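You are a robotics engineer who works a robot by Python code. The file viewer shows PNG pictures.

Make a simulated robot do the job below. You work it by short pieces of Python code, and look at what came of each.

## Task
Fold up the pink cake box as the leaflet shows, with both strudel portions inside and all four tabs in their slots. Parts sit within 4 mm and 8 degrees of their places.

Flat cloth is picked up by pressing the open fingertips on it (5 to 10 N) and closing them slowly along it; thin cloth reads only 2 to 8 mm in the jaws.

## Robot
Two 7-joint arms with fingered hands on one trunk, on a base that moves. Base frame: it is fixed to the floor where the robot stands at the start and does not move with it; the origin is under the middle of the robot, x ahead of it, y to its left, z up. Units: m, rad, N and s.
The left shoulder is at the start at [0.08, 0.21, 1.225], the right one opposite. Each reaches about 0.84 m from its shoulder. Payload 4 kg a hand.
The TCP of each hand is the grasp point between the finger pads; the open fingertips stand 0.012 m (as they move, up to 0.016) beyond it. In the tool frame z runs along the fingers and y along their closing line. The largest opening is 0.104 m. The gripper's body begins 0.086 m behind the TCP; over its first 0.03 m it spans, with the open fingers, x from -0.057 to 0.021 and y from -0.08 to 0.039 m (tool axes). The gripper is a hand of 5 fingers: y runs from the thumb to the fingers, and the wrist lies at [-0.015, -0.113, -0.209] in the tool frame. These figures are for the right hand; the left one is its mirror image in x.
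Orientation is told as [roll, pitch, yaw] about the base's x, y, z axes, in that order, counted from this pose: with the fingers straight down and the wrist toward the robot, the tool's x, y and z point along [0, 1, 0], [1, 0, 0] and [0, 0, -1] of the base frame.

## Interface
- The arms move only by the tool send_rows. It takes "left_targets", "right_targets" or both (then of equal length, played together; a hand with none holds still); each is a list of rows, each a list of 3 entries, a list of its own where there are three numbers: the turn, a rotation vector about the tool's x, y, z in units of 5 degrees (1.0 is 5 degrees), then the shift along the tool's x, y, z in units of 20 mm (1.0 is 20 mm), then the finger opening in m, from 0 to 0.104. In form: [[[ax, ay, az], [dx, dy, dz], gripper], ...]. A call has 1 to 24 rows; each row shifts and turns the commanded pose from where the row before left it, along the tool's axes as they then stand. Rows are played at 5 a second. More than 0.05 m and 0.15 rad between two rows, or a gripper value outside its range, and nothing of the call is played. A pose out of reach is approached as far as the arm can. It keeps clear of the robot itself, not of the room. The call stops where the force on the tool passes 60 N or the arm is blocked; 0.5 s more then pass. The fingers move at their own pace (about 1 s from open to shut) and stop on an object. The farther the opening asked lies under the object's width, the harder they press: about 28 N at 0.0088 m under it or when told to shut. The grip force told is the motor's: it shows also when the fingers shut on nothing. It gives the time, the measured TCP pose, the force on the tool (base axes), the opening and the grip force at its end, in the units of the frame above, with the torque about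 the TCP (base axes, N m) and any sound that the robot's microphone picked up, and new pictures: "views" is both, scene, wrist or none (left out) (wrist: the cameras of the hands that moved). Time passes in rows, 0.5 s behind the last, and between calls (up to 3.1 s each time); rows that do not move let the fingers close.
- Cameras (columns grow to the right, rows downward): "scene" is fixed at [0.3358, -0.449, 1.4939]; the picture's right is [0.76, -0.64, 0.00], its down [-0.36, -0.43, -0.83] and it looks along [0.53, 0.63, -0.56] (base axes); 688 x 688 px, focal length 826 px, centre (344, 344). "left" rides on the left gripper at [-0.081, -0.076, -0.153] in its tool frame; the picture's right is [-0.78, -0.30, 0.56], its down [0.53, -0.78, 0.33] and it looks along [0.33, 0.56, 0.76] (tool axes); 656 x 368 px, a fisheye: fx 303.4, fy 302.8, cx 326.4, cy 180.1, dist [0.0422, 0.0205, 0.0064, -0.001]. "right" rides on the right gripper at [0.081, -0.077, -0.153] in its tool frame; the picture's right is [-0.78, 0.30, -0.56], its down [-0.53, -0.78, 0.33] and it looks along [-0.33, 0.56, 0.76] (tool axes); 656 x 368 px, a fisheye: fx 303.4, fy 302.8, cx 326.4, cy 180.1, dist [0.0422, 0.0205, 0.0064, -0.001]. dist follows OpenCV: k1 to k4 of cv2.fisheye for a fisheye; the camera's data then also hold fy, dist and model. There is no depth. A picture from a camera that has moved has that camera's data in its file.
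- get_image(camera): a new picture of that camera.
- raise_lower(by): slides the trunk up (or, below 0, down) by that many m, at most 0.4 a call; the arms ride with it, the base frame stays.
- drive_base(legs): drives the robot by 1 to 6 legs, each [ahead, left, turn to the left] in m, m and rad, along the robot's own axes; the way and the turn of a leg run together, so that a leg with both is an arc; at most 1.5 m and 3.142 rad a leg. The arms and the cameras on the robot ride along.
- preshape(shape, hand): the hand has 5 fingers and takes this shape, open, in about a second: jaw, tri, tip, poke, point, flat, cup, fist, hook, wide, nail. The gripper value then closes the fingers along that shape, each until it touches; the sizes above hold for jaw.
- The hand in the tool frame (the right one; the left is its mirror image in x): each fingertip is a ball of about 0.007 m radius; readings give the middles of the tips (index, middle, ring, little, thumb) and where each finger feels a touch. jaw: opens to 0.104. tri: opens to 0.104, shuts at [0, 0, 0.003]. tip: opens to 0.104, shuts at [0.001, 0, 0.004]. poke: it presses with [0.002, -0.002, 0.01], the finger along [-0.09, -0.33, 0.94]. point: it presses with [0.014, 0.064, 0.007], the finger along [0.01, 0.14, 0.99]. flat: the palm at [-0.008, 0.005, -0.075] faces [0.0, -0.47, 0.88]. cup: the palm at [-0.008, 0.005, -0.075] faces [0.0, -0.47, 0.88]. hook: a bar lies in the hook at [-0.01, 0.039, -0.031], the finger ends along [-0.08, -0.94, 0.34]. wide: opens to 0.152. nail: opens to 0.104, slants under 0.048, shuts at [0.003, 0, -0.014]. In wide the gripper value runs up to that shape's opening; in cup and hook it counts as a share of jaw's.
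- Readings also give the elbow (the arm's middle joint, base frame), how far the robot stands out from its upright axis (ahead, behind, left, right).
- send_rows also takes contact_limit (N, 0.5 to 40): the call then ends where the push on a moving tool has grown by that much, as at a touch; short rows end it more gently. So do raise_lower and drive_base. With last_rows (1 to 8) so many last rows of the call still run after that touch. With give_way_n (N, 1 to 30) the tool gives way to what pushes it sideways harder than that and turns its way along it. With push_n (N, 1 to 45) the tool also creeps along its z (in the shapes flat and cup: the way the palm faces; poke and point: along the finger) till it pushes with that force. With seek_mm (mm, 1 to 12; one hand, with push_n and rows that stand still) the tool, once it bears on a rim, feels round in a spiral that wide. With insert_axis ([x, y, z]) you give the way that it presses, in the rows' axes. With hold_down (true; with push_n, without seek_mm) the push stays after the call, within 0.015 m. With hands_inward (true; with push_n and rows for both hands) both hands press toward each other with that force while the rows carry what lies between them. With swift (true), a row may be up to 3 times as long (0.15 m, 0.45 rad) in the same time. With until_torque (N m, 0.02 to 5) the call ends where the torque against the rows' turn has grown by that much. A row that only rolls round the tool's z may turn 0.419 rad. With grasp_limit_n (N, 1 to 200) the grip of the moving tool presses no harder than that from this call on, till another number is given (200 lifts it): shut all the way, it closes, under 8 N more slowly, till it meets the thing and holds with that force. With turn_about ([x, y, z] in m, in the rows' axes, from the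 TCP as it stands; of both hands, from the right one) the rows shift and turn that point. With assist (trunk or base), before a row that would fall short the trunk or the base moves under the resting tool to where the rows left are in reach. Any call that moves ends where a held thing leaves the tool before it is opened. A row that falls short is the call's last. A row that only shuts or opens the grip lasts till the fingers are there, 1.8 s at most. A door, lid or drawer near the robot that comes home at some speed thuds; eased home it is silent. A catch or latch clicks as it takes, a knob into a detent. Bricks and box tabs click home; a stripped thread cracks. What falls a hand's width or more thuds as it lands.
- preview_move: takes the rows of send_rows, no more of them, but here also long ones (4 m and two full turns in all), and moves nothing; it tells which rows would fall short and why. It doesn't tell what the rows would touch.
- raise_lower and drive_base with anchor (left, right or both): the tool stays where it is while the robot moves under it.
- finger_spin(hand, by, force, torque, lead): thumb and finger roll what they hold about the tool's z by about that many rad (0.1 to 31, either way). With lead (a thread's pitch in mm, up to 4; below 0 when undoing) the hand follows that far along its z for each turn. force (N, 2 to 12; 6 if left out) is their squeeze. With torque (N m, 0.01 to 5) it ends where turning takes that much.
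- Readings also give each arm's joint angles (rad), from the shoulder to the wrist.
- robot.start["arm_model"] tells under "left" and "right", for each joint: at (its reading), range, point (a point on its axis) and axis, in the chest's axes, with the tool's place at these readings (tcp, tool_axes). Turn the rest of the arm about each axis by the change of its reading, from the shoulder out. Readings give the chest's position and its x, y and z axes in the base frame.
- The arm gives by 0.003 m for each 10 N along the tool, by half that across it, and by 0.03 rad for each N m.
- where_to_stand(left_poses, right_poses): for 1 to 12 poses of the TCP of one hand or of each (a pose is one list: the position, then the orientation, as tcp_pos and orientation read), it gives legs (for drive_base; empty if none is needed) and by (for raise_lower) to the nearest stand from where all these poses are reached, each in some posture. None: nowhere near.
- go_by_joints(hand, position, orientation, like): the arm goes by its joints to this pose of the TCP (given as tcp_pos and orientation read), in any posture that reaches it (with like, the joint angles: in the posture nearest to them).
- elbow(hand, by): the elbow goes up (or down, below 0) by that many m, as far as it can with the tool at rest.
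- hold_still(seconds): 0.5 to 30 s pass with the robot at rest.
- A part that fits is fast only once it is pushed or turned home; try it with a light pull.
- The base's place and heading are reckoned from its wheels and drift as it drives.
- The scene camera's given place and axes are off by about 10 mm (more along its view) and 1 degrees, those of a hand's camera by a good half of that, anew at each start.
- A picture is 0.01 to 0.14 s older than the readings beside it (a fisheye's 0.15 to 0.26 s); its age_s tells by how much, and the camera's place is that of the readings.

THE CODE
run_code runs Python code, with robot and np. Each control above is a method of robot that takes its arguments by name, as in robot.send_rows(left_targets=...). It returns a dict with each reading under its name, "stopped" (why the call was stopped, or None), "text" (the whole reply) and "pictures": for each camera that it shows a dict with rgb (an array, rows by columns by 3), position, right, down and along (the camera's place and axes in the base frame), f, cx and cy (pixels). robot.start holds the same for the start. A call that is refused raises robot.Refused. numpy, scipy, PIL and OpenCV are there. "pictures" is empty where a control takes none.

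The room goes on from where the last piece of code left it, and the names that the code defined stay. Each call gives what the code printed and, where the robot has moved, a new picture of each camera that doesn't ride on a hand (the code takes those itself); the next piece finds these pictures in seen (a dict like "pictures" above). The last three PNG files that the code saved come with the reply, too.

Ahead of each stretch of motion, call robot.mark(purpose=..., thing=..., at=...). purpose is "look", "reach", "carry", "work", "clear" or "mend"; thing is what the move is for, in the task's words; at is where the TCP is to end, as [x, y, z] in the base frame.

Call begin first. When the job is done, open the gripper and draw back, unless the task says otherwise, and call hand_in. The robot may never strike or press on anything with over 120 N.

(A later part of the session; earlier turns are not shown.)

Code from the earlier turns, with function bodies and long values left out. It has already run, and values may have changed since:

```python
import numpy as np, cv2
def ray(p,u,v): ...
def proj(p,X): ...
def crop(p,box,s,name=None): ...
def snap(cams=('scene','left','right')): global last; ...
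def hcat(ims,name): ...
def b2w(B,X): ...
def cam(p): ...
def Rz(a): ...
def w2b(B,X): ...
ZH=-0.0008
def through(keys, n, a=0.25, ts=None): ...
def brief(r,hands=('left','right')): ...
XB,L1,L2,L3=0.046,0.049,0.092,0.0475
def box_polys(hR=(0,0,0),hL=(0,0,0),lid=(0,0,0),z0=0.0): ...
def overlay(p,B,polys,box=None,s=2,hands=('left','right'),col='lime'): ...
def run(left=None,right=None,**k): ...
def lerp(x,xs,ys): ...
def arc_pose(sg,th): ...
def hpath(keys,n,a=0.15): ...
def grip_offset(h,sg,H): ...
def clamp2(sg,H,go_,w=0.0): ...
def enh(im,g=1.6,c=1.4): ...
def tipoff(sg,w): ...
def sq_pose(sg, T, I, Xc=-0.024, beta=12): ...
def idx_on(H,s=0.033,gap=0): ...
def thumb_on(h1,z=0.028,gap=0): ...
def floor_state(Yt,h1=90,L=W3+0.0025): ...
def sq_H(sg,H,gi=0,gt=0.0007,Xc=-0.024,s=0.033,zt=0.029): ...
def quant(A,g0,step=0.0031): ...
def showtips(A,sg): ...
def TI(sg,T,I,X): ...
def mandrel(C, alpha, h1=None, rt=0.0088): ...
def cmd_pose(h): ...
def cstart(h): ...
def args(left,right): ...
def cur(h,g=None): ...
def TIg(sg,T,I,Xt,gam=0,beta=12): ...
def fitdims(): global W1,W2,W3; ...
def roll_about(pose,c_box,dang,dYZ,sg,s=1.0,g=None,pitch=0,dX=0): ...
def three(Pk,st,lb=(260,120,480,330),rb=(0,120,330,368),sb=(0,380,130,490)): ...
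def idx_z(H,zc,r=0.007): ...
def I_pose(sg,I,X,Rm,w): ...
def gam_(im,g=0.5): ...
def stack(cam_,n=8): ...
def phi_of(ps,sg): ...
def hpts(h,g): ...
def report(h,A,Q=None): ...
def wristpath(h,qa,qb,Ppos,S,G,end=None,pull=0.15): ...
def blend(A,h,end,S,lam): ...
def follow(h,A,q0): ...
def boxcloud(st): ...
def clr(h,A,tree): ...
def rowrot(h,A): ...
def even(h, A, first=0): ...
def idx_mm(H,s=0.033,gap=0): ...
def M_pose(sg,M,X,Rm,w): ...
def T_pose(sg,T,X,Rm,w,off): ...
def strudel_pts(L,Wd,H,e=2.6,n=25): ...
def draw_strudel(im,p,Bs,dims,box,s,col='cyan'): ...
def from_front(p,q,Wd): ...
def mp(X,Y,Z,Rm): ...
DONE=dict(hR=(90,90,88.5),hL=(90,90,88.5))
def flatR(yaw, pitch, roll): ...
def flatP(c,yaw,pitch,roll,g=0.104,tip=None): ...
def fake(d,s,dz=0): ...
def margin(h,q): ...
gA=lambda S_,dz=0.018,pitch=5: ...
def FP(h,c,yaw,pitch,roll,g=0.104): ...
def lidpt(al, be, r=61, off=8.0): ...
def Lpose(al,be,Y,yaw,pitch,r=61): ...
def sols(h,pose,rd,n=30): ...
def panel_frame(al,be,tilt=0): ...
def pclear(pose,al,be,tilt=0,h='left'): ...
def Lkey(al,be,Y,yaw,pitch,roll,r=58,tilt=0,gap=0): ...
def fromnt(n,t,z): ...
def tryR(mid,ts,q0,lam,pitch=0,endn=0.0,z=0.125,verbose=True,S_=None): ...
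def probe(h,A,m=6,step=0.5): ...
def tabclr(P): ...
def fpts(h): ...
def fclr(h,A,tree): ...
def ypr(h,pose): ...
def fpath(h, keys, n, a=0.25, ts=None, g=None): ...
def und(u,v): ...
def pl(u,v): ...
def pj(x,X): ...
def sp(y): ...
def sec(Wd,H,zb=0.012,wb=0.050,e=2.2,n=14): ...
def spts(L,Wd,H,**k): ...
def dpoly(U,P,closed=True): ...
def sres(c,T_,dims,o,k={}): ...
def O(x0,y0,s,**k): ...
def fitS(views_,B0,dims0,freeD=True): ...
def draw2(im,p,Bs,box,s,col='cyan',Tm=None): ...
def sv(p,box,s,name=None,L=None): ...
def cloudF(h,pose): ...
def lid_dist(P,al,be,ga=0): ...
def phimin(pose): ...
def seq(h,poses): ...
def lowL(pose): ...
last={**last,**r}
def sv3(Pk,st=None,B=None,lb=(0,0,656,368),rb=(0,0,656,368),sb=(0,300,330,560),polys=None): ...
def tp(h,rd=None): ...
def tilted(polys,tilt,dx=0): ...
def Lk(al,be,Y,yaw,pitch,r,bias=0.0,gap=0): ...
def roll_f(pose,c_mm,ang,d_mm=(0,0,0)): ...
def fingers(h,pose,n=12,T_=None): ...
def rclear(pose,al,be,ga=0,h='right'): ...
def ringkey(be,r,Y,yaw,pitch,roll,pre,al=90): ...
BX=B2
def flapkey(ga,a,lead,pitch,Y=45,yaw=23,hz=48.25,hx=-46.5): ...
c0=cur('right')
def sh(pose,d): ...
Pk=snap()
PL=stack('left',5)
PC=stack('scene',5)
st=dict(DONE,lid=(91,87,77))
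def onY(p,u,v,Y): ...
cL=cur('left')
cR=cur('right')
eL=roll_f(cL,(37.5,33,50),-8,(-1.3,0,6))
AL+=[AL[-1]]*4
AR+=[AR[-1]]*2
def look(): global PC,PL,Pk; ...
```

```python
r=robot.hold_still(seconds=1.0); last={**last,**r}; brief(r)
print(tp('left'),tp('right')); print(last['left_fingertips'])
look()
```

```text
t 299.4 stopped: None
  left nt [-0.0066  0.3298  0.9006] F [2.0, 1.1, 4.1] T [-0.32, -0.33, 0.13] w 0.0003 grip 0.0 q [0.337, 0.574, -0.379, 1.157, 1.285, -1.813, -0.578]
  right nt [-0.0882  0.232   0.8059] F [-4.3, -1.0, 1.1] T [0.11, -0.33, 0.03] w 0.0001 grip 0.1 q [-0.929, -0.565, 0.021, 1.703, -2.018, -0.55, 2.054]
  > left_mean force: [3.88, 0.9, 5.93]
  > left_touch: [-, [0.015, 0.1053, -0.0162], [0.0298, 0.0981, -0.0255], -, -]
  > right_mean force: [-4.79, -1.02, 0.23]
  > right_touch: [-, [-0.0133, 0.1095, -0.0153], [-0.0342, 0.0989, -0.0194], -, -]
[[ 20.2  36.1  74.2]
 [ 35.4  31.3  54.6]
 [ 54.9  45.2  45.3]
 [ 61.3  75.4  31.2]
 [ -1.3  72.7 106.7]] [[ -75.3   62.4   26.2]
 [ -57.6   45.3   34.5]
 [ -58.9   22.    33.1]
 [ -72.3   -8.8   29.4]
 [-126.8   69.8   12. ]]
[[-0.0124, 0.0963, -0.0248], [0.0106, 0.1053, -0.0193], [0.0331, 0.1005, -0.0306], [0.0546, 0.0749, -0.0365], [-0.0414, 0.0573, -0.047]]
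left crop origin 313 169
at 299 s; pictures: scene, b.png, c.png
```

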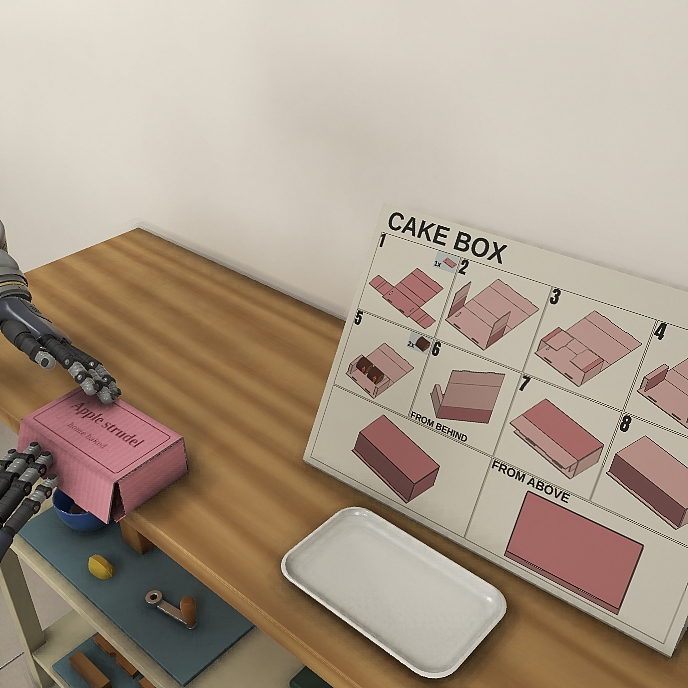

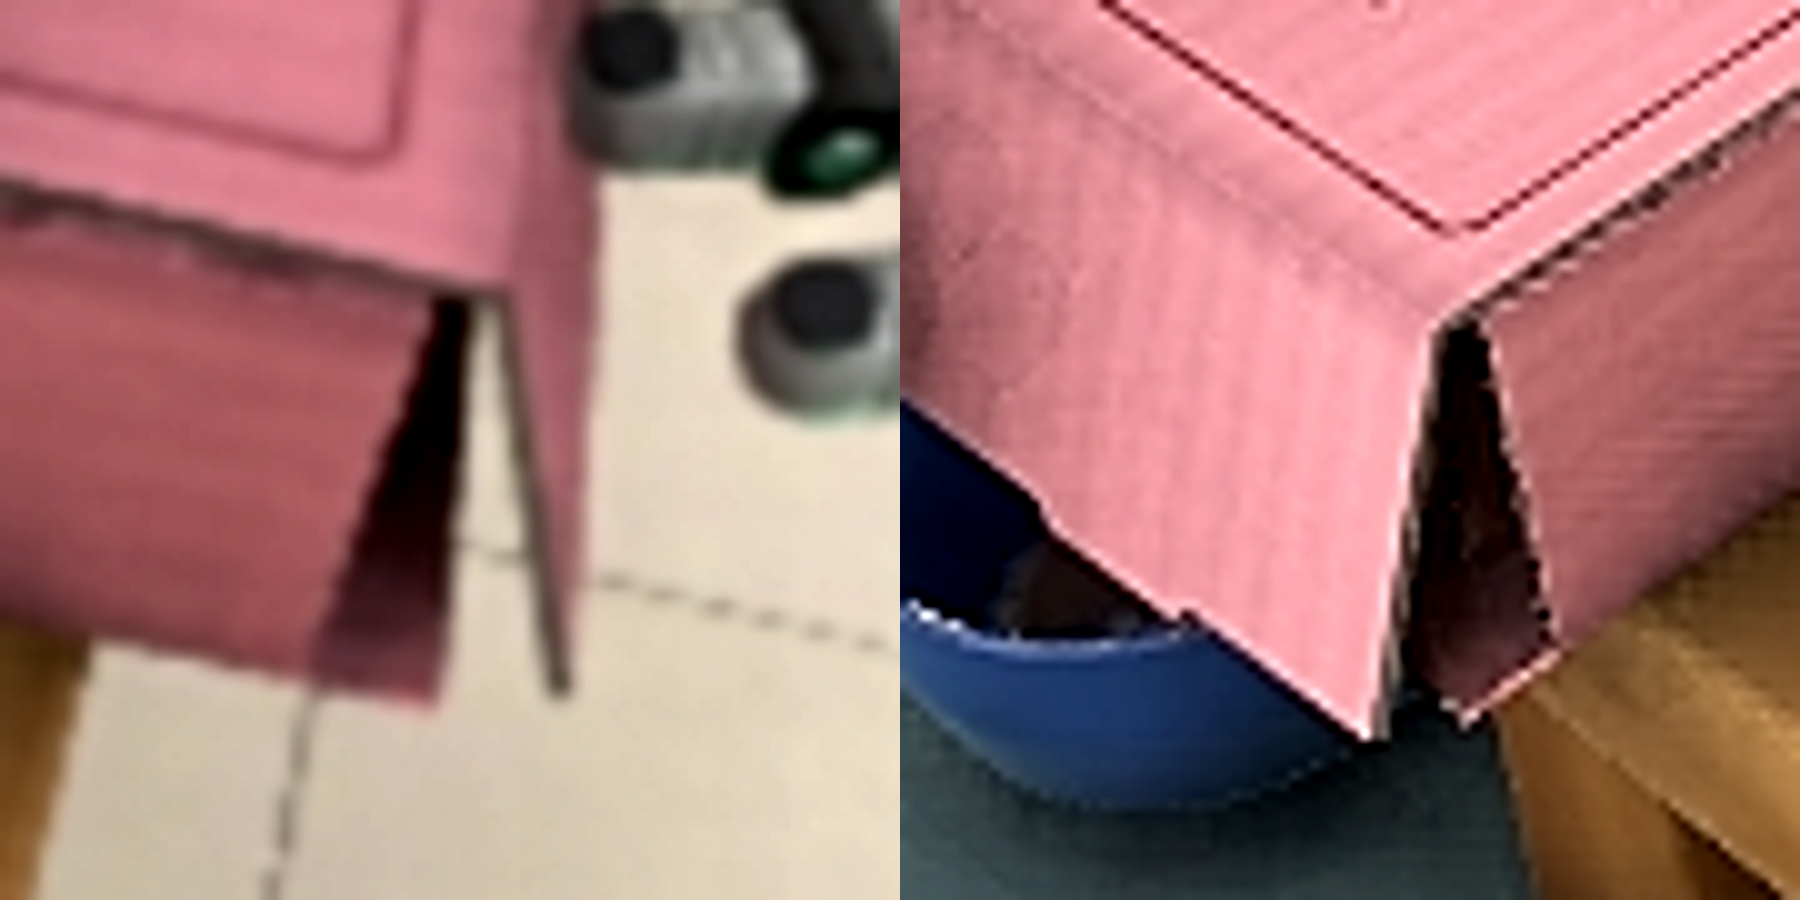

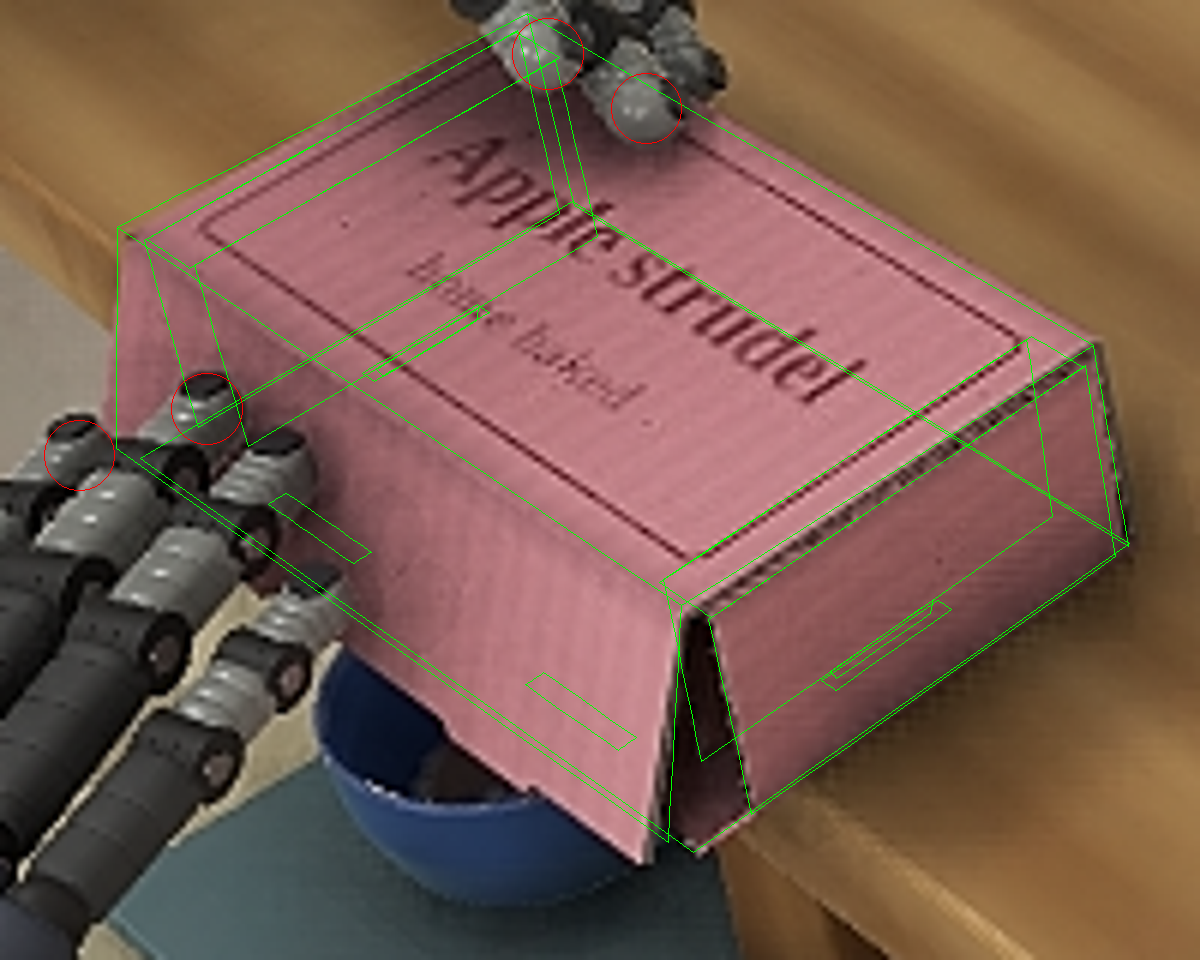

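```python
cL=cur('left'); cR=cur('right')
eL=roll_f(cL,(50,45,42),-7,(-1,0,1)); eL2=sh(eL,(-2,0,0)); print(ypr('left',cL),ypr('left',eL2))
AL=through([cL,eL],3,0.2)+through([eL,eL2],6,0); AL+=[AL[-1]]*2
AR=[cR]*3+through([cR,sh(cR,(6.5,0,5))],6,0.2); AR+=[AR[-1]]*2
r=run(AL,AR)
print(tp('left'),tp('right'))
look()
```

```text
(array([32.72273358, 31.00211473, 51.03365495]), np.float64(-84.94186870013499), np.float64(13.530234990290236), np.float64(-48.70676774942834)) (array([31.32299338, 30.63633437, 54.13410175]), np.float64(-84.94186870013499), np.float64(13.53023499029021), np.float64(-55.70594520110078))
  left miss mm [4.9 1.  4.4] deg [ 0.5 -0.3  1.1]
  right miss mm [-2.9  1.4  0.3] deg [ 0.2 -0.8  0.2]
t 302.1 stopped: None
  left nt [-0.0094  0.3281  0.9115] F [9.9, 1.8, 3.1] T [-0.16, -0.27, 0.71] w 0.0003 grip 0.1 q [0.353, 0.579, -0.394, 1.145, 1.33, -1.819, -0.461]
  right nt [-0.0813  0.2336  0.8119] F [-9.2, -2.6, -0.2] T [0.21, -0.86, 0.11] w 0.0001 grip 0.0 q [-0.935, -0.56, 0.035, 1.712, -2.025, -0.541, 2.054]
  > left_mean force: [10.16, 1.37, 2.64]
  > left_touch: [-, -, [0.0301, 0.0967, -0.0221], -, -]
  > right_mean force: [-9.09, -2.36, -0.09]
  > right_touch: [-, [-0.0133, 0.1137, -0.0189], [-0.0362, 0.1028, -0.0217], -, -]
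  > left joints allow a turn about the tool's z of: [0.698, -2.793]
  > right joints allow a turn about the tool's z of: [2.269, -2.443]
[[ 24.7  37.3  79.5]
 [ 40.4  31.3  58.8]
 [ 51.8  47.2  44.3]
 [ 58.8  78.2  32.1]
 [  5.1  73.  114.1]] [[ -69.7   63.7   32.8]
 [ -53.1   46.9   42.5]
 [ -53.5   22.1   41.4]
 [ -66.4   -7.5   36. ]
 [-121.    70.9   17.9]]
left crop origin 306 182
at 302 s; pictures: scene, b.png, c.png
```

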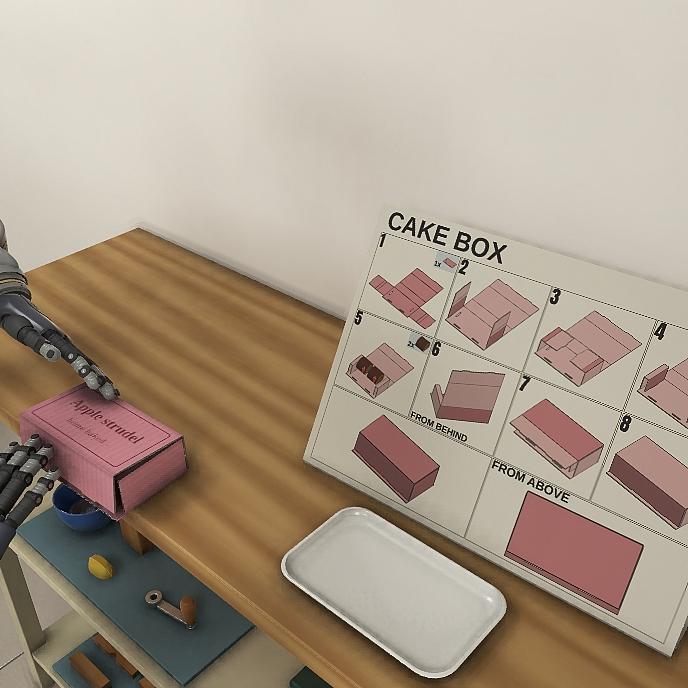

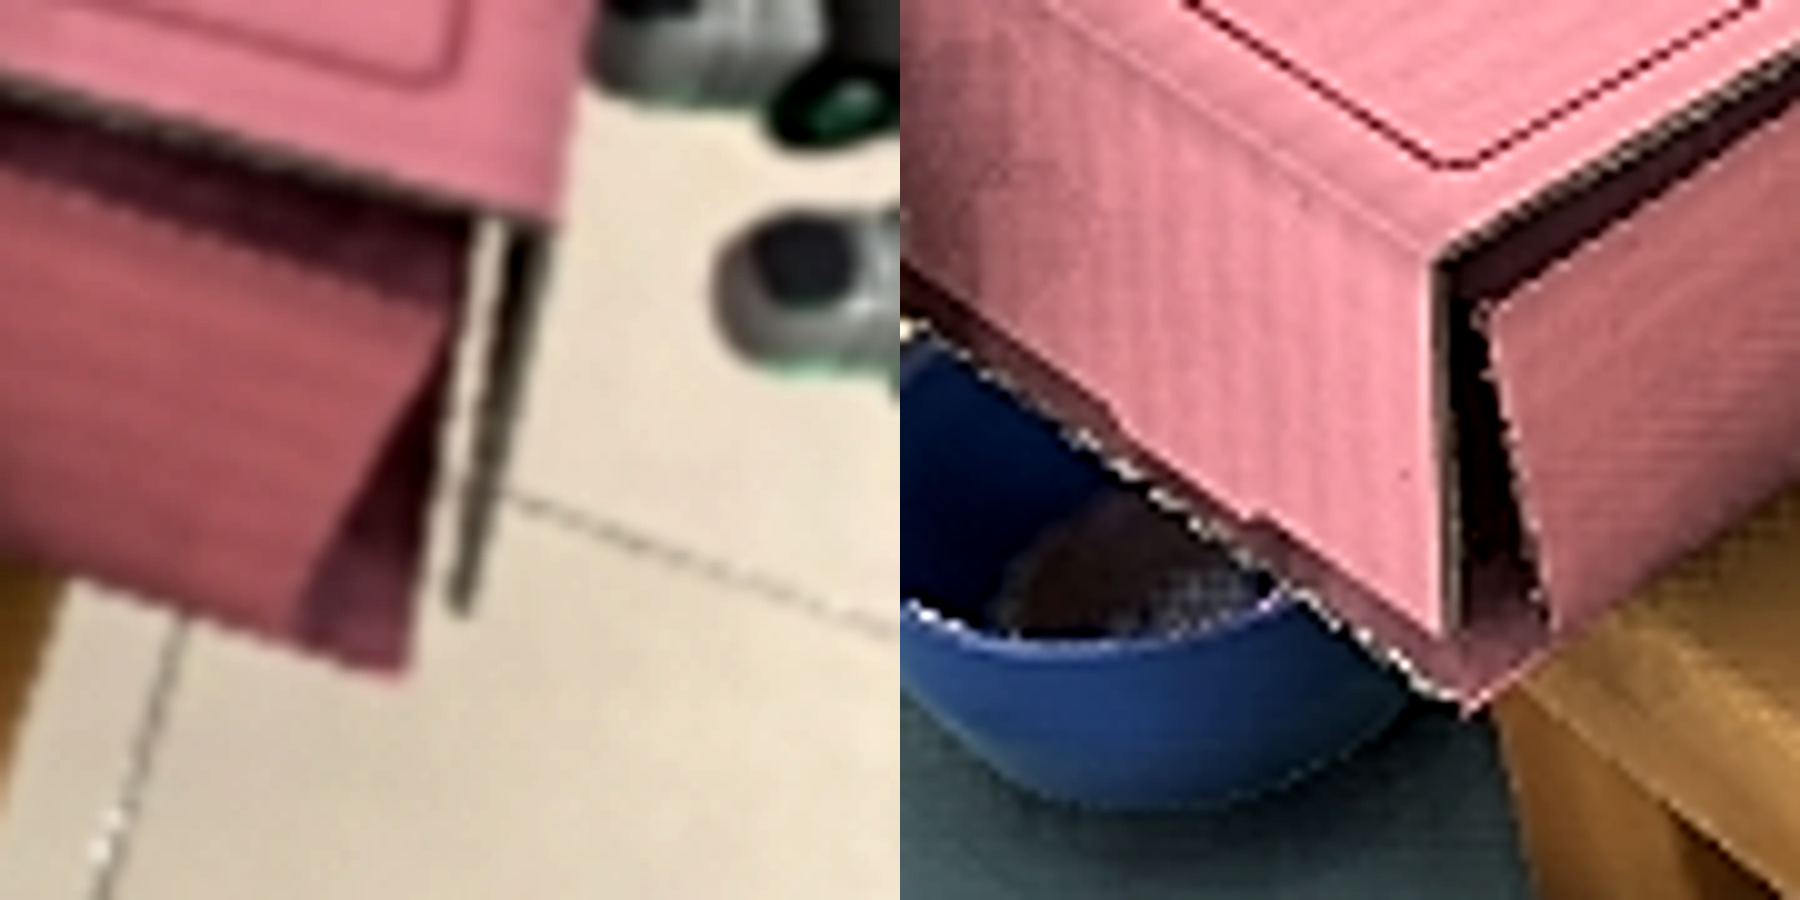

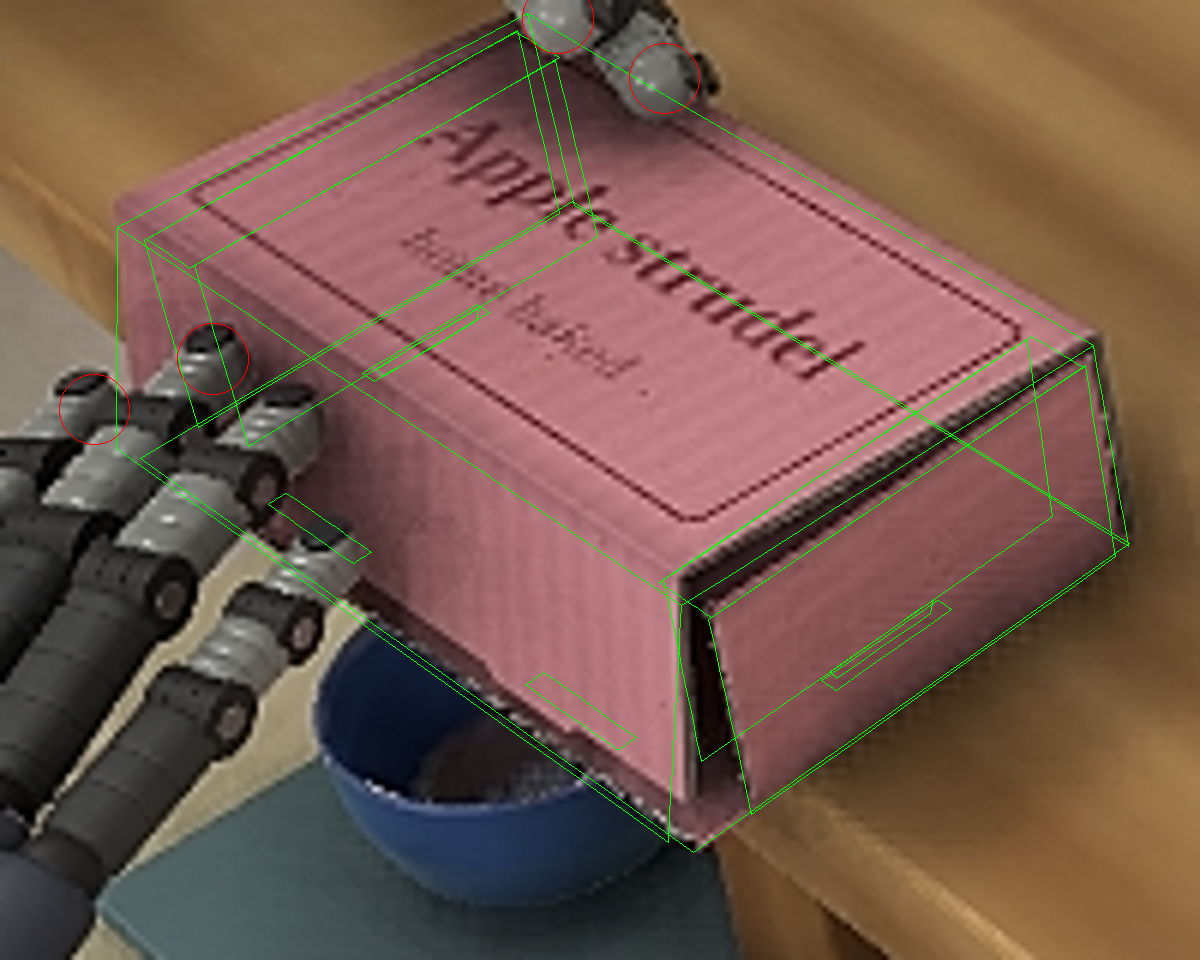

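```python
def meas(L,S,o):
    for nm,(u,v) in L.items(): print('L',nm,onY(PL,o[0]+u/10,o[1]+v/10,84))
    for nm,(u,v,Y) in S.items(): print('S',nm,onY(PC,60+(u-900)/10,450+v/10,Y))
meas(dict(lip=(405,683),l3=(457,612),l2=(550,225),w0f=(283,652),w1f=(447,320)),dict(l3=(1443,637,-84),lip=(1468,710,-84),l2=(1432,262,-84),w0f=(1555,638,-85),w1f=(1488,315,-85),tab1=(1115,424,-29),tab2=(1243,517,-51)),(306,182))
hcat([enh(crop(PC,(95,465,140,530),15),1.1,1.1),enh(crop(PC,(160,420,205,485),15),1.1,1.1)],'a.png')
```

```text
L lip [-54.5  -0.6]
L l3 [-54.9  11.2]
L l2 [-45.6  57.2]
L w0f [-44.1  -1.6]
L w1f [-42.4  44.5]
S l3 [-54.2  11.2]
S lip [-53.3  -0. ]
S l2 [-46.   57.3]
S w0f [-42.2   2.3]
S w1f [-41.8  47.6]
S tab1 [-55.2   9.9]
S tab2 [-55.1   9.3]
at 302 s; pictures: a.png
```

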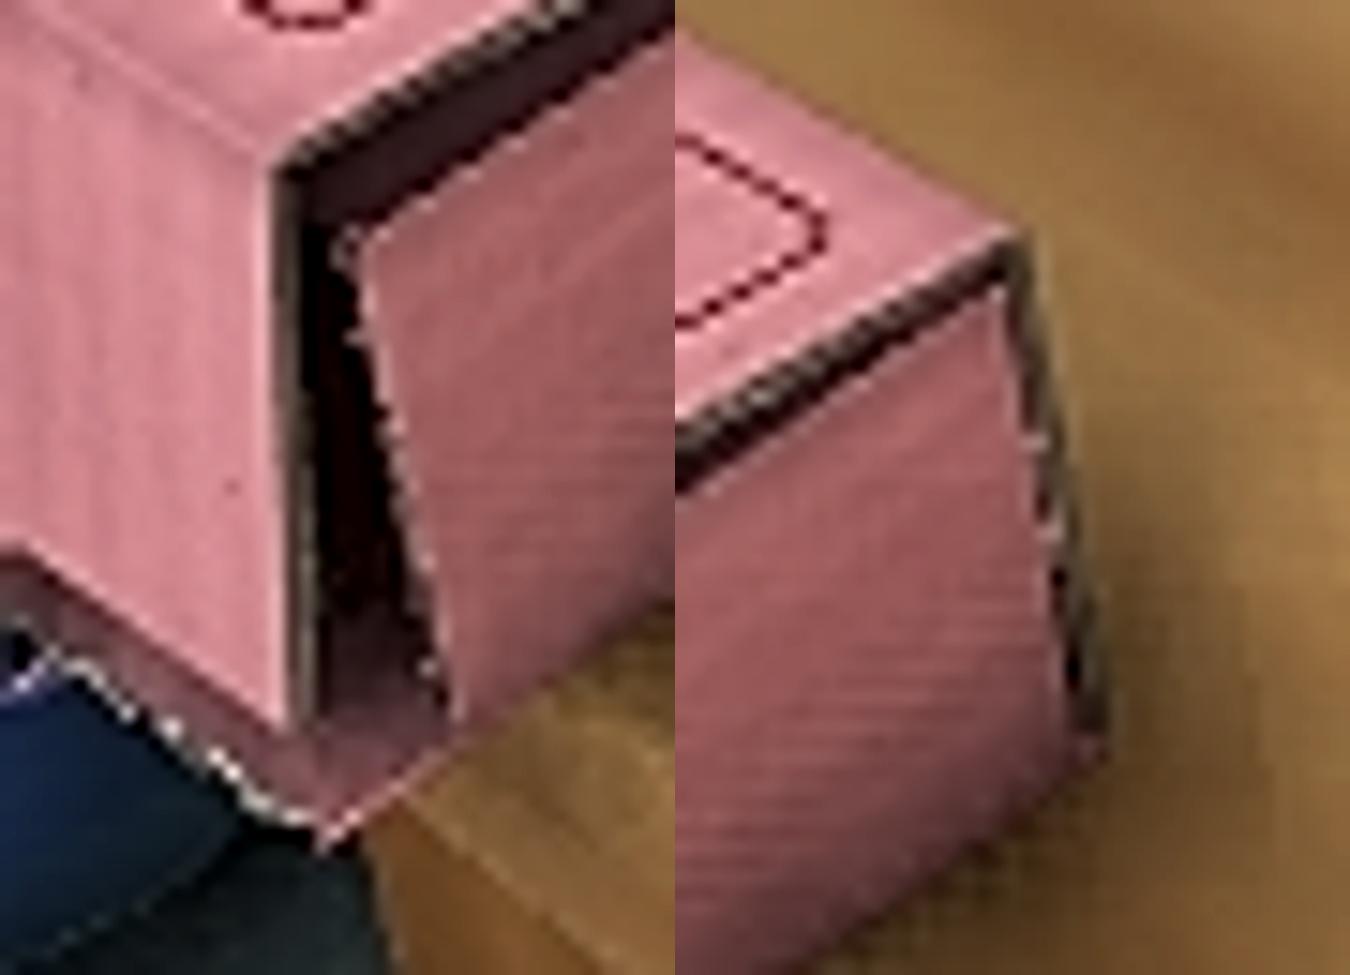

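```python
cL=cur('left'); cR=cur('right')
eL=roll_f(cL,(50,45,42),7,(0,0,-1.5))
AL=[cL]*3+through([cL,eL],6,0.2); AL+=[AL[-1]]*2
AR=through([cR,sh(cR,(3,0,-2)),sh(cR,(3.4,0,-12.5))],9,0.15,ts=[0,1,3]); AR+=[AR[-1]]*2
robot.mark(purpose='work',thing='front flap tabs into their slots',at=[float(x) for x in AR[-1][0]])
r=run(AL,AR)
print(tp('left'),tp('right'))
st=dict(DONE,lid=(90,90,90)); look()
```

```text
left miss mm [6.8 1.9 5. ] deg [-0.5 -0.1  0.6]
  right miss mm [-7.   1.1  2.6] deg [ 0.3 -0.6  0.3]
t 305.0 stopped: None
  left nt [-0.0071  0.3316  0.9016] F [10.0, 2.0, 5.8] T [-0.39, -0.52, 0.72] w 0.0003 grip 0.0 q [0.367, 0.559, -0.403, 1.185, 1.293, -1.789, -0.564]
  right nt [-0.0805  0.2339  0.8008] F [-9.9, -2.1, 2.7] T [0.33, -1.16, 0.14] w 0.0001 grip 0.0 q [-0.981, -0.539, 0.063, 1.655, -2.066, -0.574, 2.122]
  > left_mean force: [10.96, 2.1, 5.73]
  > left_touch: [-, -, [0.0297, 0.0954, -0.0209], -, -]
  > right_mean force: [-9.99, -2.49, 2.78]
  > right_touch: [-, [-0.0151, 0.1166, -0.0233], -, -, -]
  > left joints allow a turn about the tool's z of: [0.873, -2.967]
  > right joints allow a turn about the tool's z of: [2.269, -2.443]
[[ 22.   39.5  75.7]
 [ 38.7  34.5  57.2]
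 [ 51.3  48.6  43.1]
 [ 62.2  80.   32.9]
 [ -0.9  75.4 107.9]] [[ -69.9   63.8   22.3]
 [ -53.1   46.5   34.8]
 [ -51.8   22.1   27. ]
 [ -66.4   -7.4   25.2]
 [-121.1   70.9    6.8]]
left crop origin 317 170
at 305 s; pictures: scene, b.png, c.png
```

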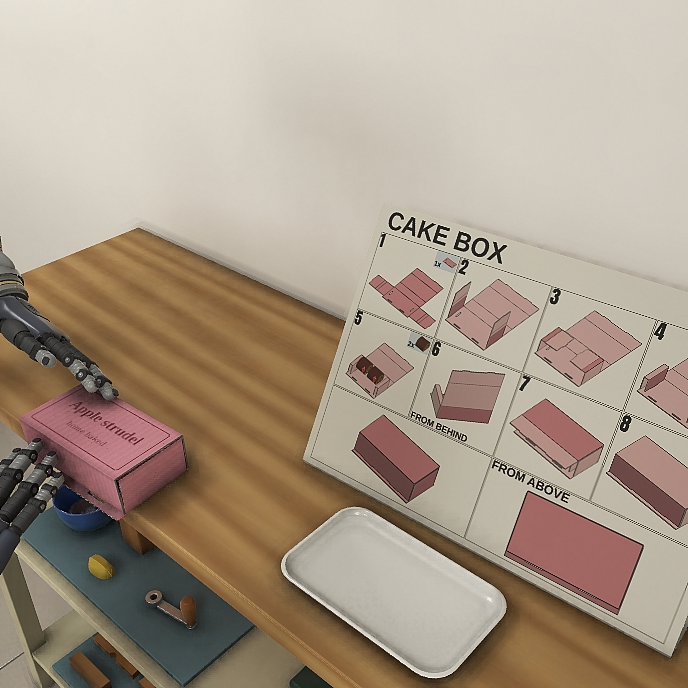

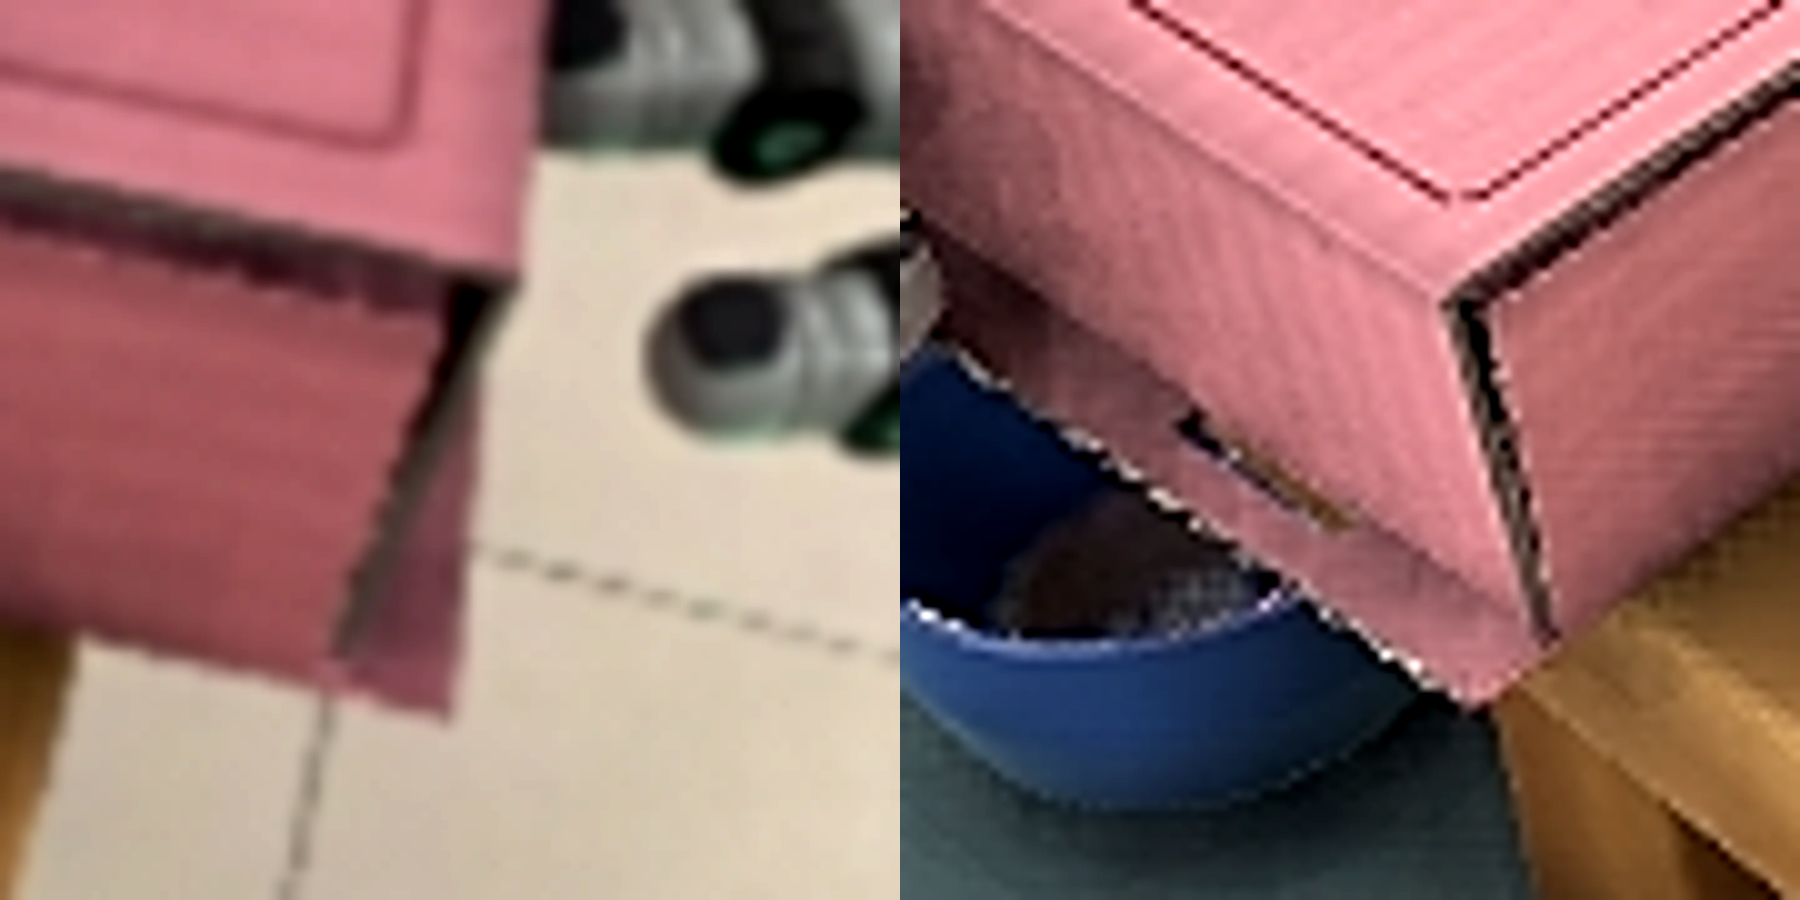

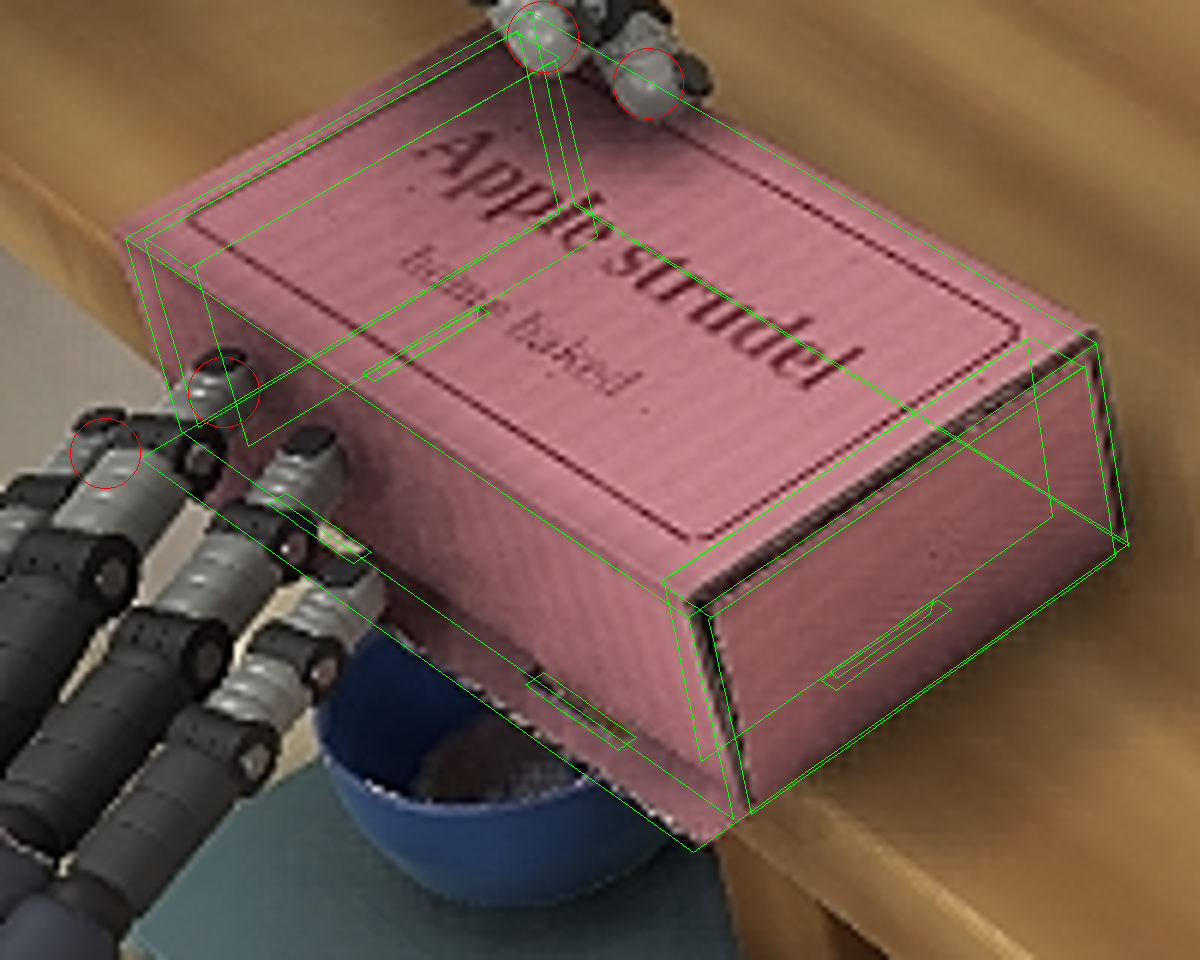

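```python
cL=cur('left'); cR=cur('right'); print(ypr('left',cL),ypr('right',cR))
AL=through([cL,sh(cL,(4,0,-4))],10,0.1); AL+=[AL[-1]]*2
AR=through([cR,sh(cR,(-4.5,0,-5))],10,0.1); AR+=[AR[-1]]*2
r=run(AL,AR)
print(tp('left'),tp('right'))
look()
```

```text
(array([30.36486208, 32.24699325, 50.84245693]), np.float64(-83.07469885290391), np.float64(13.457361362868403), np.float64(-48.23940871077845)) (array([-45.49101792,  44.98960348,  26.71039846]), np.float64(23.854680636376), np.float64(-17.63947263533503), np.float64(-7.407556782139755))
  left miss mm [5.2 2.4 6.2] deg [-0.2 -0.1 -0.8]
  right miss mm [-5.1 -0.8 -0.6] deg [-0.5  1.2 -0.2]
t 307.9 stopped: None
  left nt [-0.0046  0.3312  0.8985] F [5.5, 2.6, 6.8] T [-0.42, -0.56, 0.47] w 0.0003 grip 0.1 q [0.36, 0.572, -0.405, 1.154, 1.299, -1.791, -0.586]
  right nt [-0.0831  0.2318  0.7925] F [-4.9, -0.6, -1.4] T [0.05, -0.42, 0.08] w 0.0001 grip 0.2 q [-0.97, -0.543, 0.054, 1.648, -2.047, -0.565, 2.11]
  > left_mean force: [5.95, 1.69, 7.03]
  > left_touch: [-, [0.0143, 0.1071, -0.0164], [0.0301, 0.0937, -0.0187], -, -]
  > right_mean force: [-5.59, -1.06, -0.37]
  > right_touch: [-, [-0.0147, 0.1123, -0.0162], -, -, -]
  > left joints allow a turn about the tool's z of: [0.873, -2.967]
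  > right joints allow a turn about the tool's z of: [2.269, -2.443]
[[ 23.3  38.5  72.9]
 [ 40.3  32.2  55.4]
 [ 50.9  48.   38.2]
 [ 64.1  78.2  30. ]
 [  0.9  74.8 105. ]] [[ -70.6   62.1   12.9]
 [ -52.1   43.9   17.9]
 [ -54.    21.2   21. ]
 [ -67.2   -9.2   16.1]
 [-122.1   69.3   -1.4]]
left crop origin 320 168
at 308 s; pictures: scene, b.png, c.png
```

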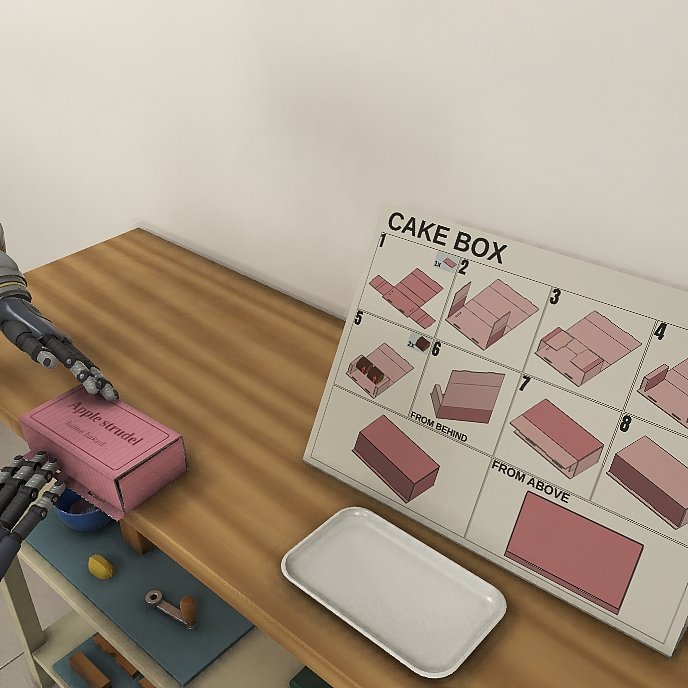

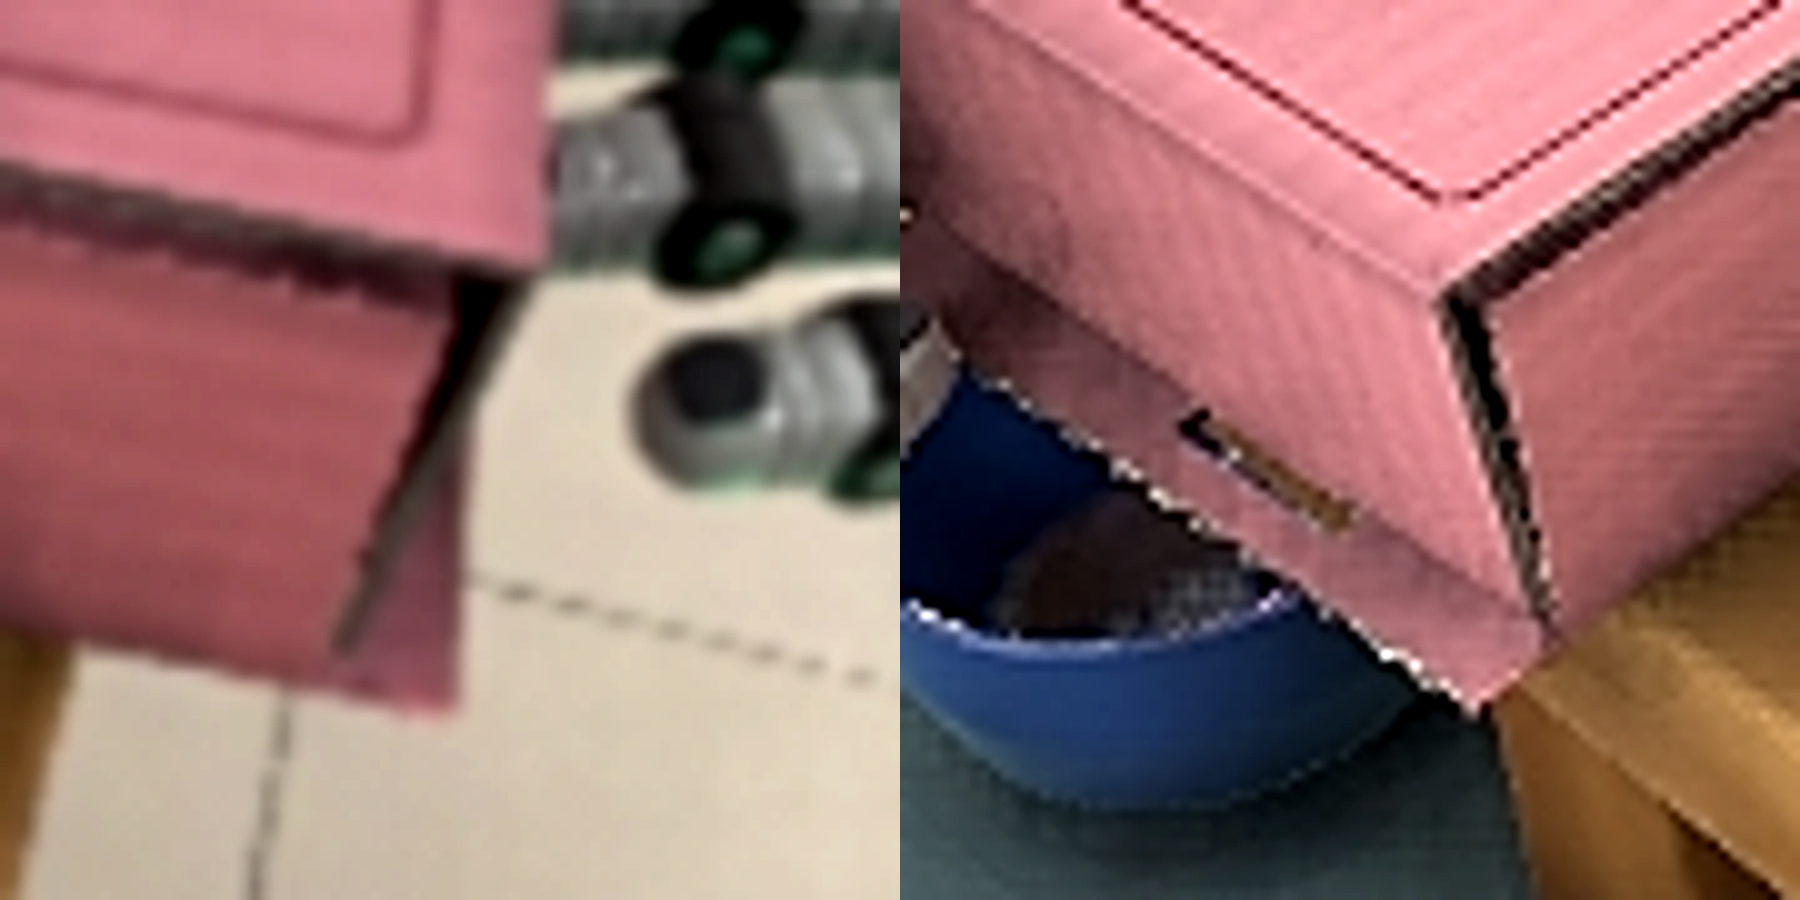

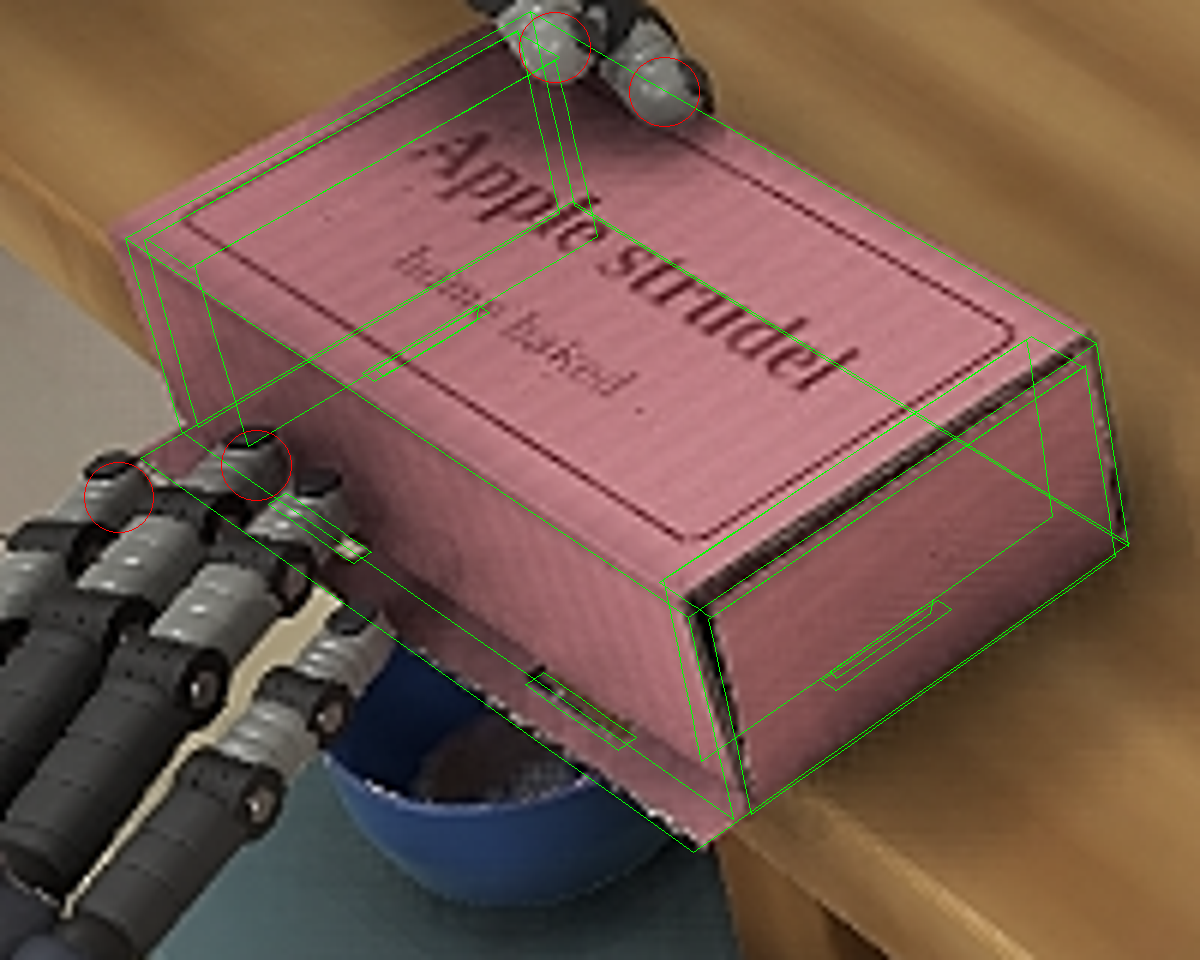

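```python
cL=cur('left'); cR=cur('right'); print(ypr('left',cL),ypr('right',cR))
AL=through([cL,sh(cL,(2,0,-2))],8,0.1); AL+=[AL[-1]]*2
AR=through([cR,sh(cR,(-4,0,-5))],8,0.1); AR+=[AR[-1]]*2
r=run(AL,AR)
print(tp('left'),tp('right'))
look()
```

```text
(array([34.00054293, 31.50963691, 47.29132627]), np.float64(-83.87612745587766), np.float64(13.222815977129414), np.float64(-48.21103644596968)) (array([-50.03012809,  44.58300922,  21.19559309]), np.float64(23.53670163163147), np.float64(-16.349332442745112), np.float64(-7.094468820331819))
  left miss mm [3.5 2.5 7.2] deg [-0.4 -0.3 -0.5]
  right miss mm [-2.1 -1.3  0.2] deg [ 0.1  0.5 -0.6]
t 310.5 stopped: None
  left nt [-0.0035  0.3319  0.8975] F [2.0, 2.3, 8.5] T [-0.61, -0.73, 0.26] w 0.0003 grip 0.1 q [0.356, 0.578, -0.403, 1.134, 1.306, -1.791, -0.606]
  right nt [-0.0863  0.23    0.7892] F [-1.9, -1.8, 0.4] T [0.12, -0.23, 0.04] w 0.0001 grip 0.1 q [-0.969, -0.539, 0.045, 1.637, -2.039, -0.578, 2.112]
  > left_mean force: [2.18, 1.77, 8.73]
  > left_touch: [-, [0.0124, 0.106, -0.0169], [0.029, 0.0941, -0.0199], -, -]
  > right_mean force: [-1.5, -0.73, -0.14]
  > right_touch: [-, [-0.0143, 0.1164, -0.0207], -, -, -]
  > left joints allow a turn about the tool's z of: [0.698, -2.967]
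  > right joints allow a turn about the tool's z of: [2.269, -2.618]
  > heard: click, click
[[ 23.6  38.9  72.7]
 [ 40.4  32.5  55.1]
 [ 51.9  48.2  38.7]
 [ 64.9  77.9  29.7]
 [  1.4  75.7 104.4]] [[ -72.9   59.8    9.4]
 [ -56.7   42.1   19.2]
 [ -56.5   18.3   16.9]
 [ -70.2  -11.5   12.3]
 [-124.4   67.5   -4.5]]
left crop origin 322 166
at 310 s; pictures: scene, b.png, c.png
```

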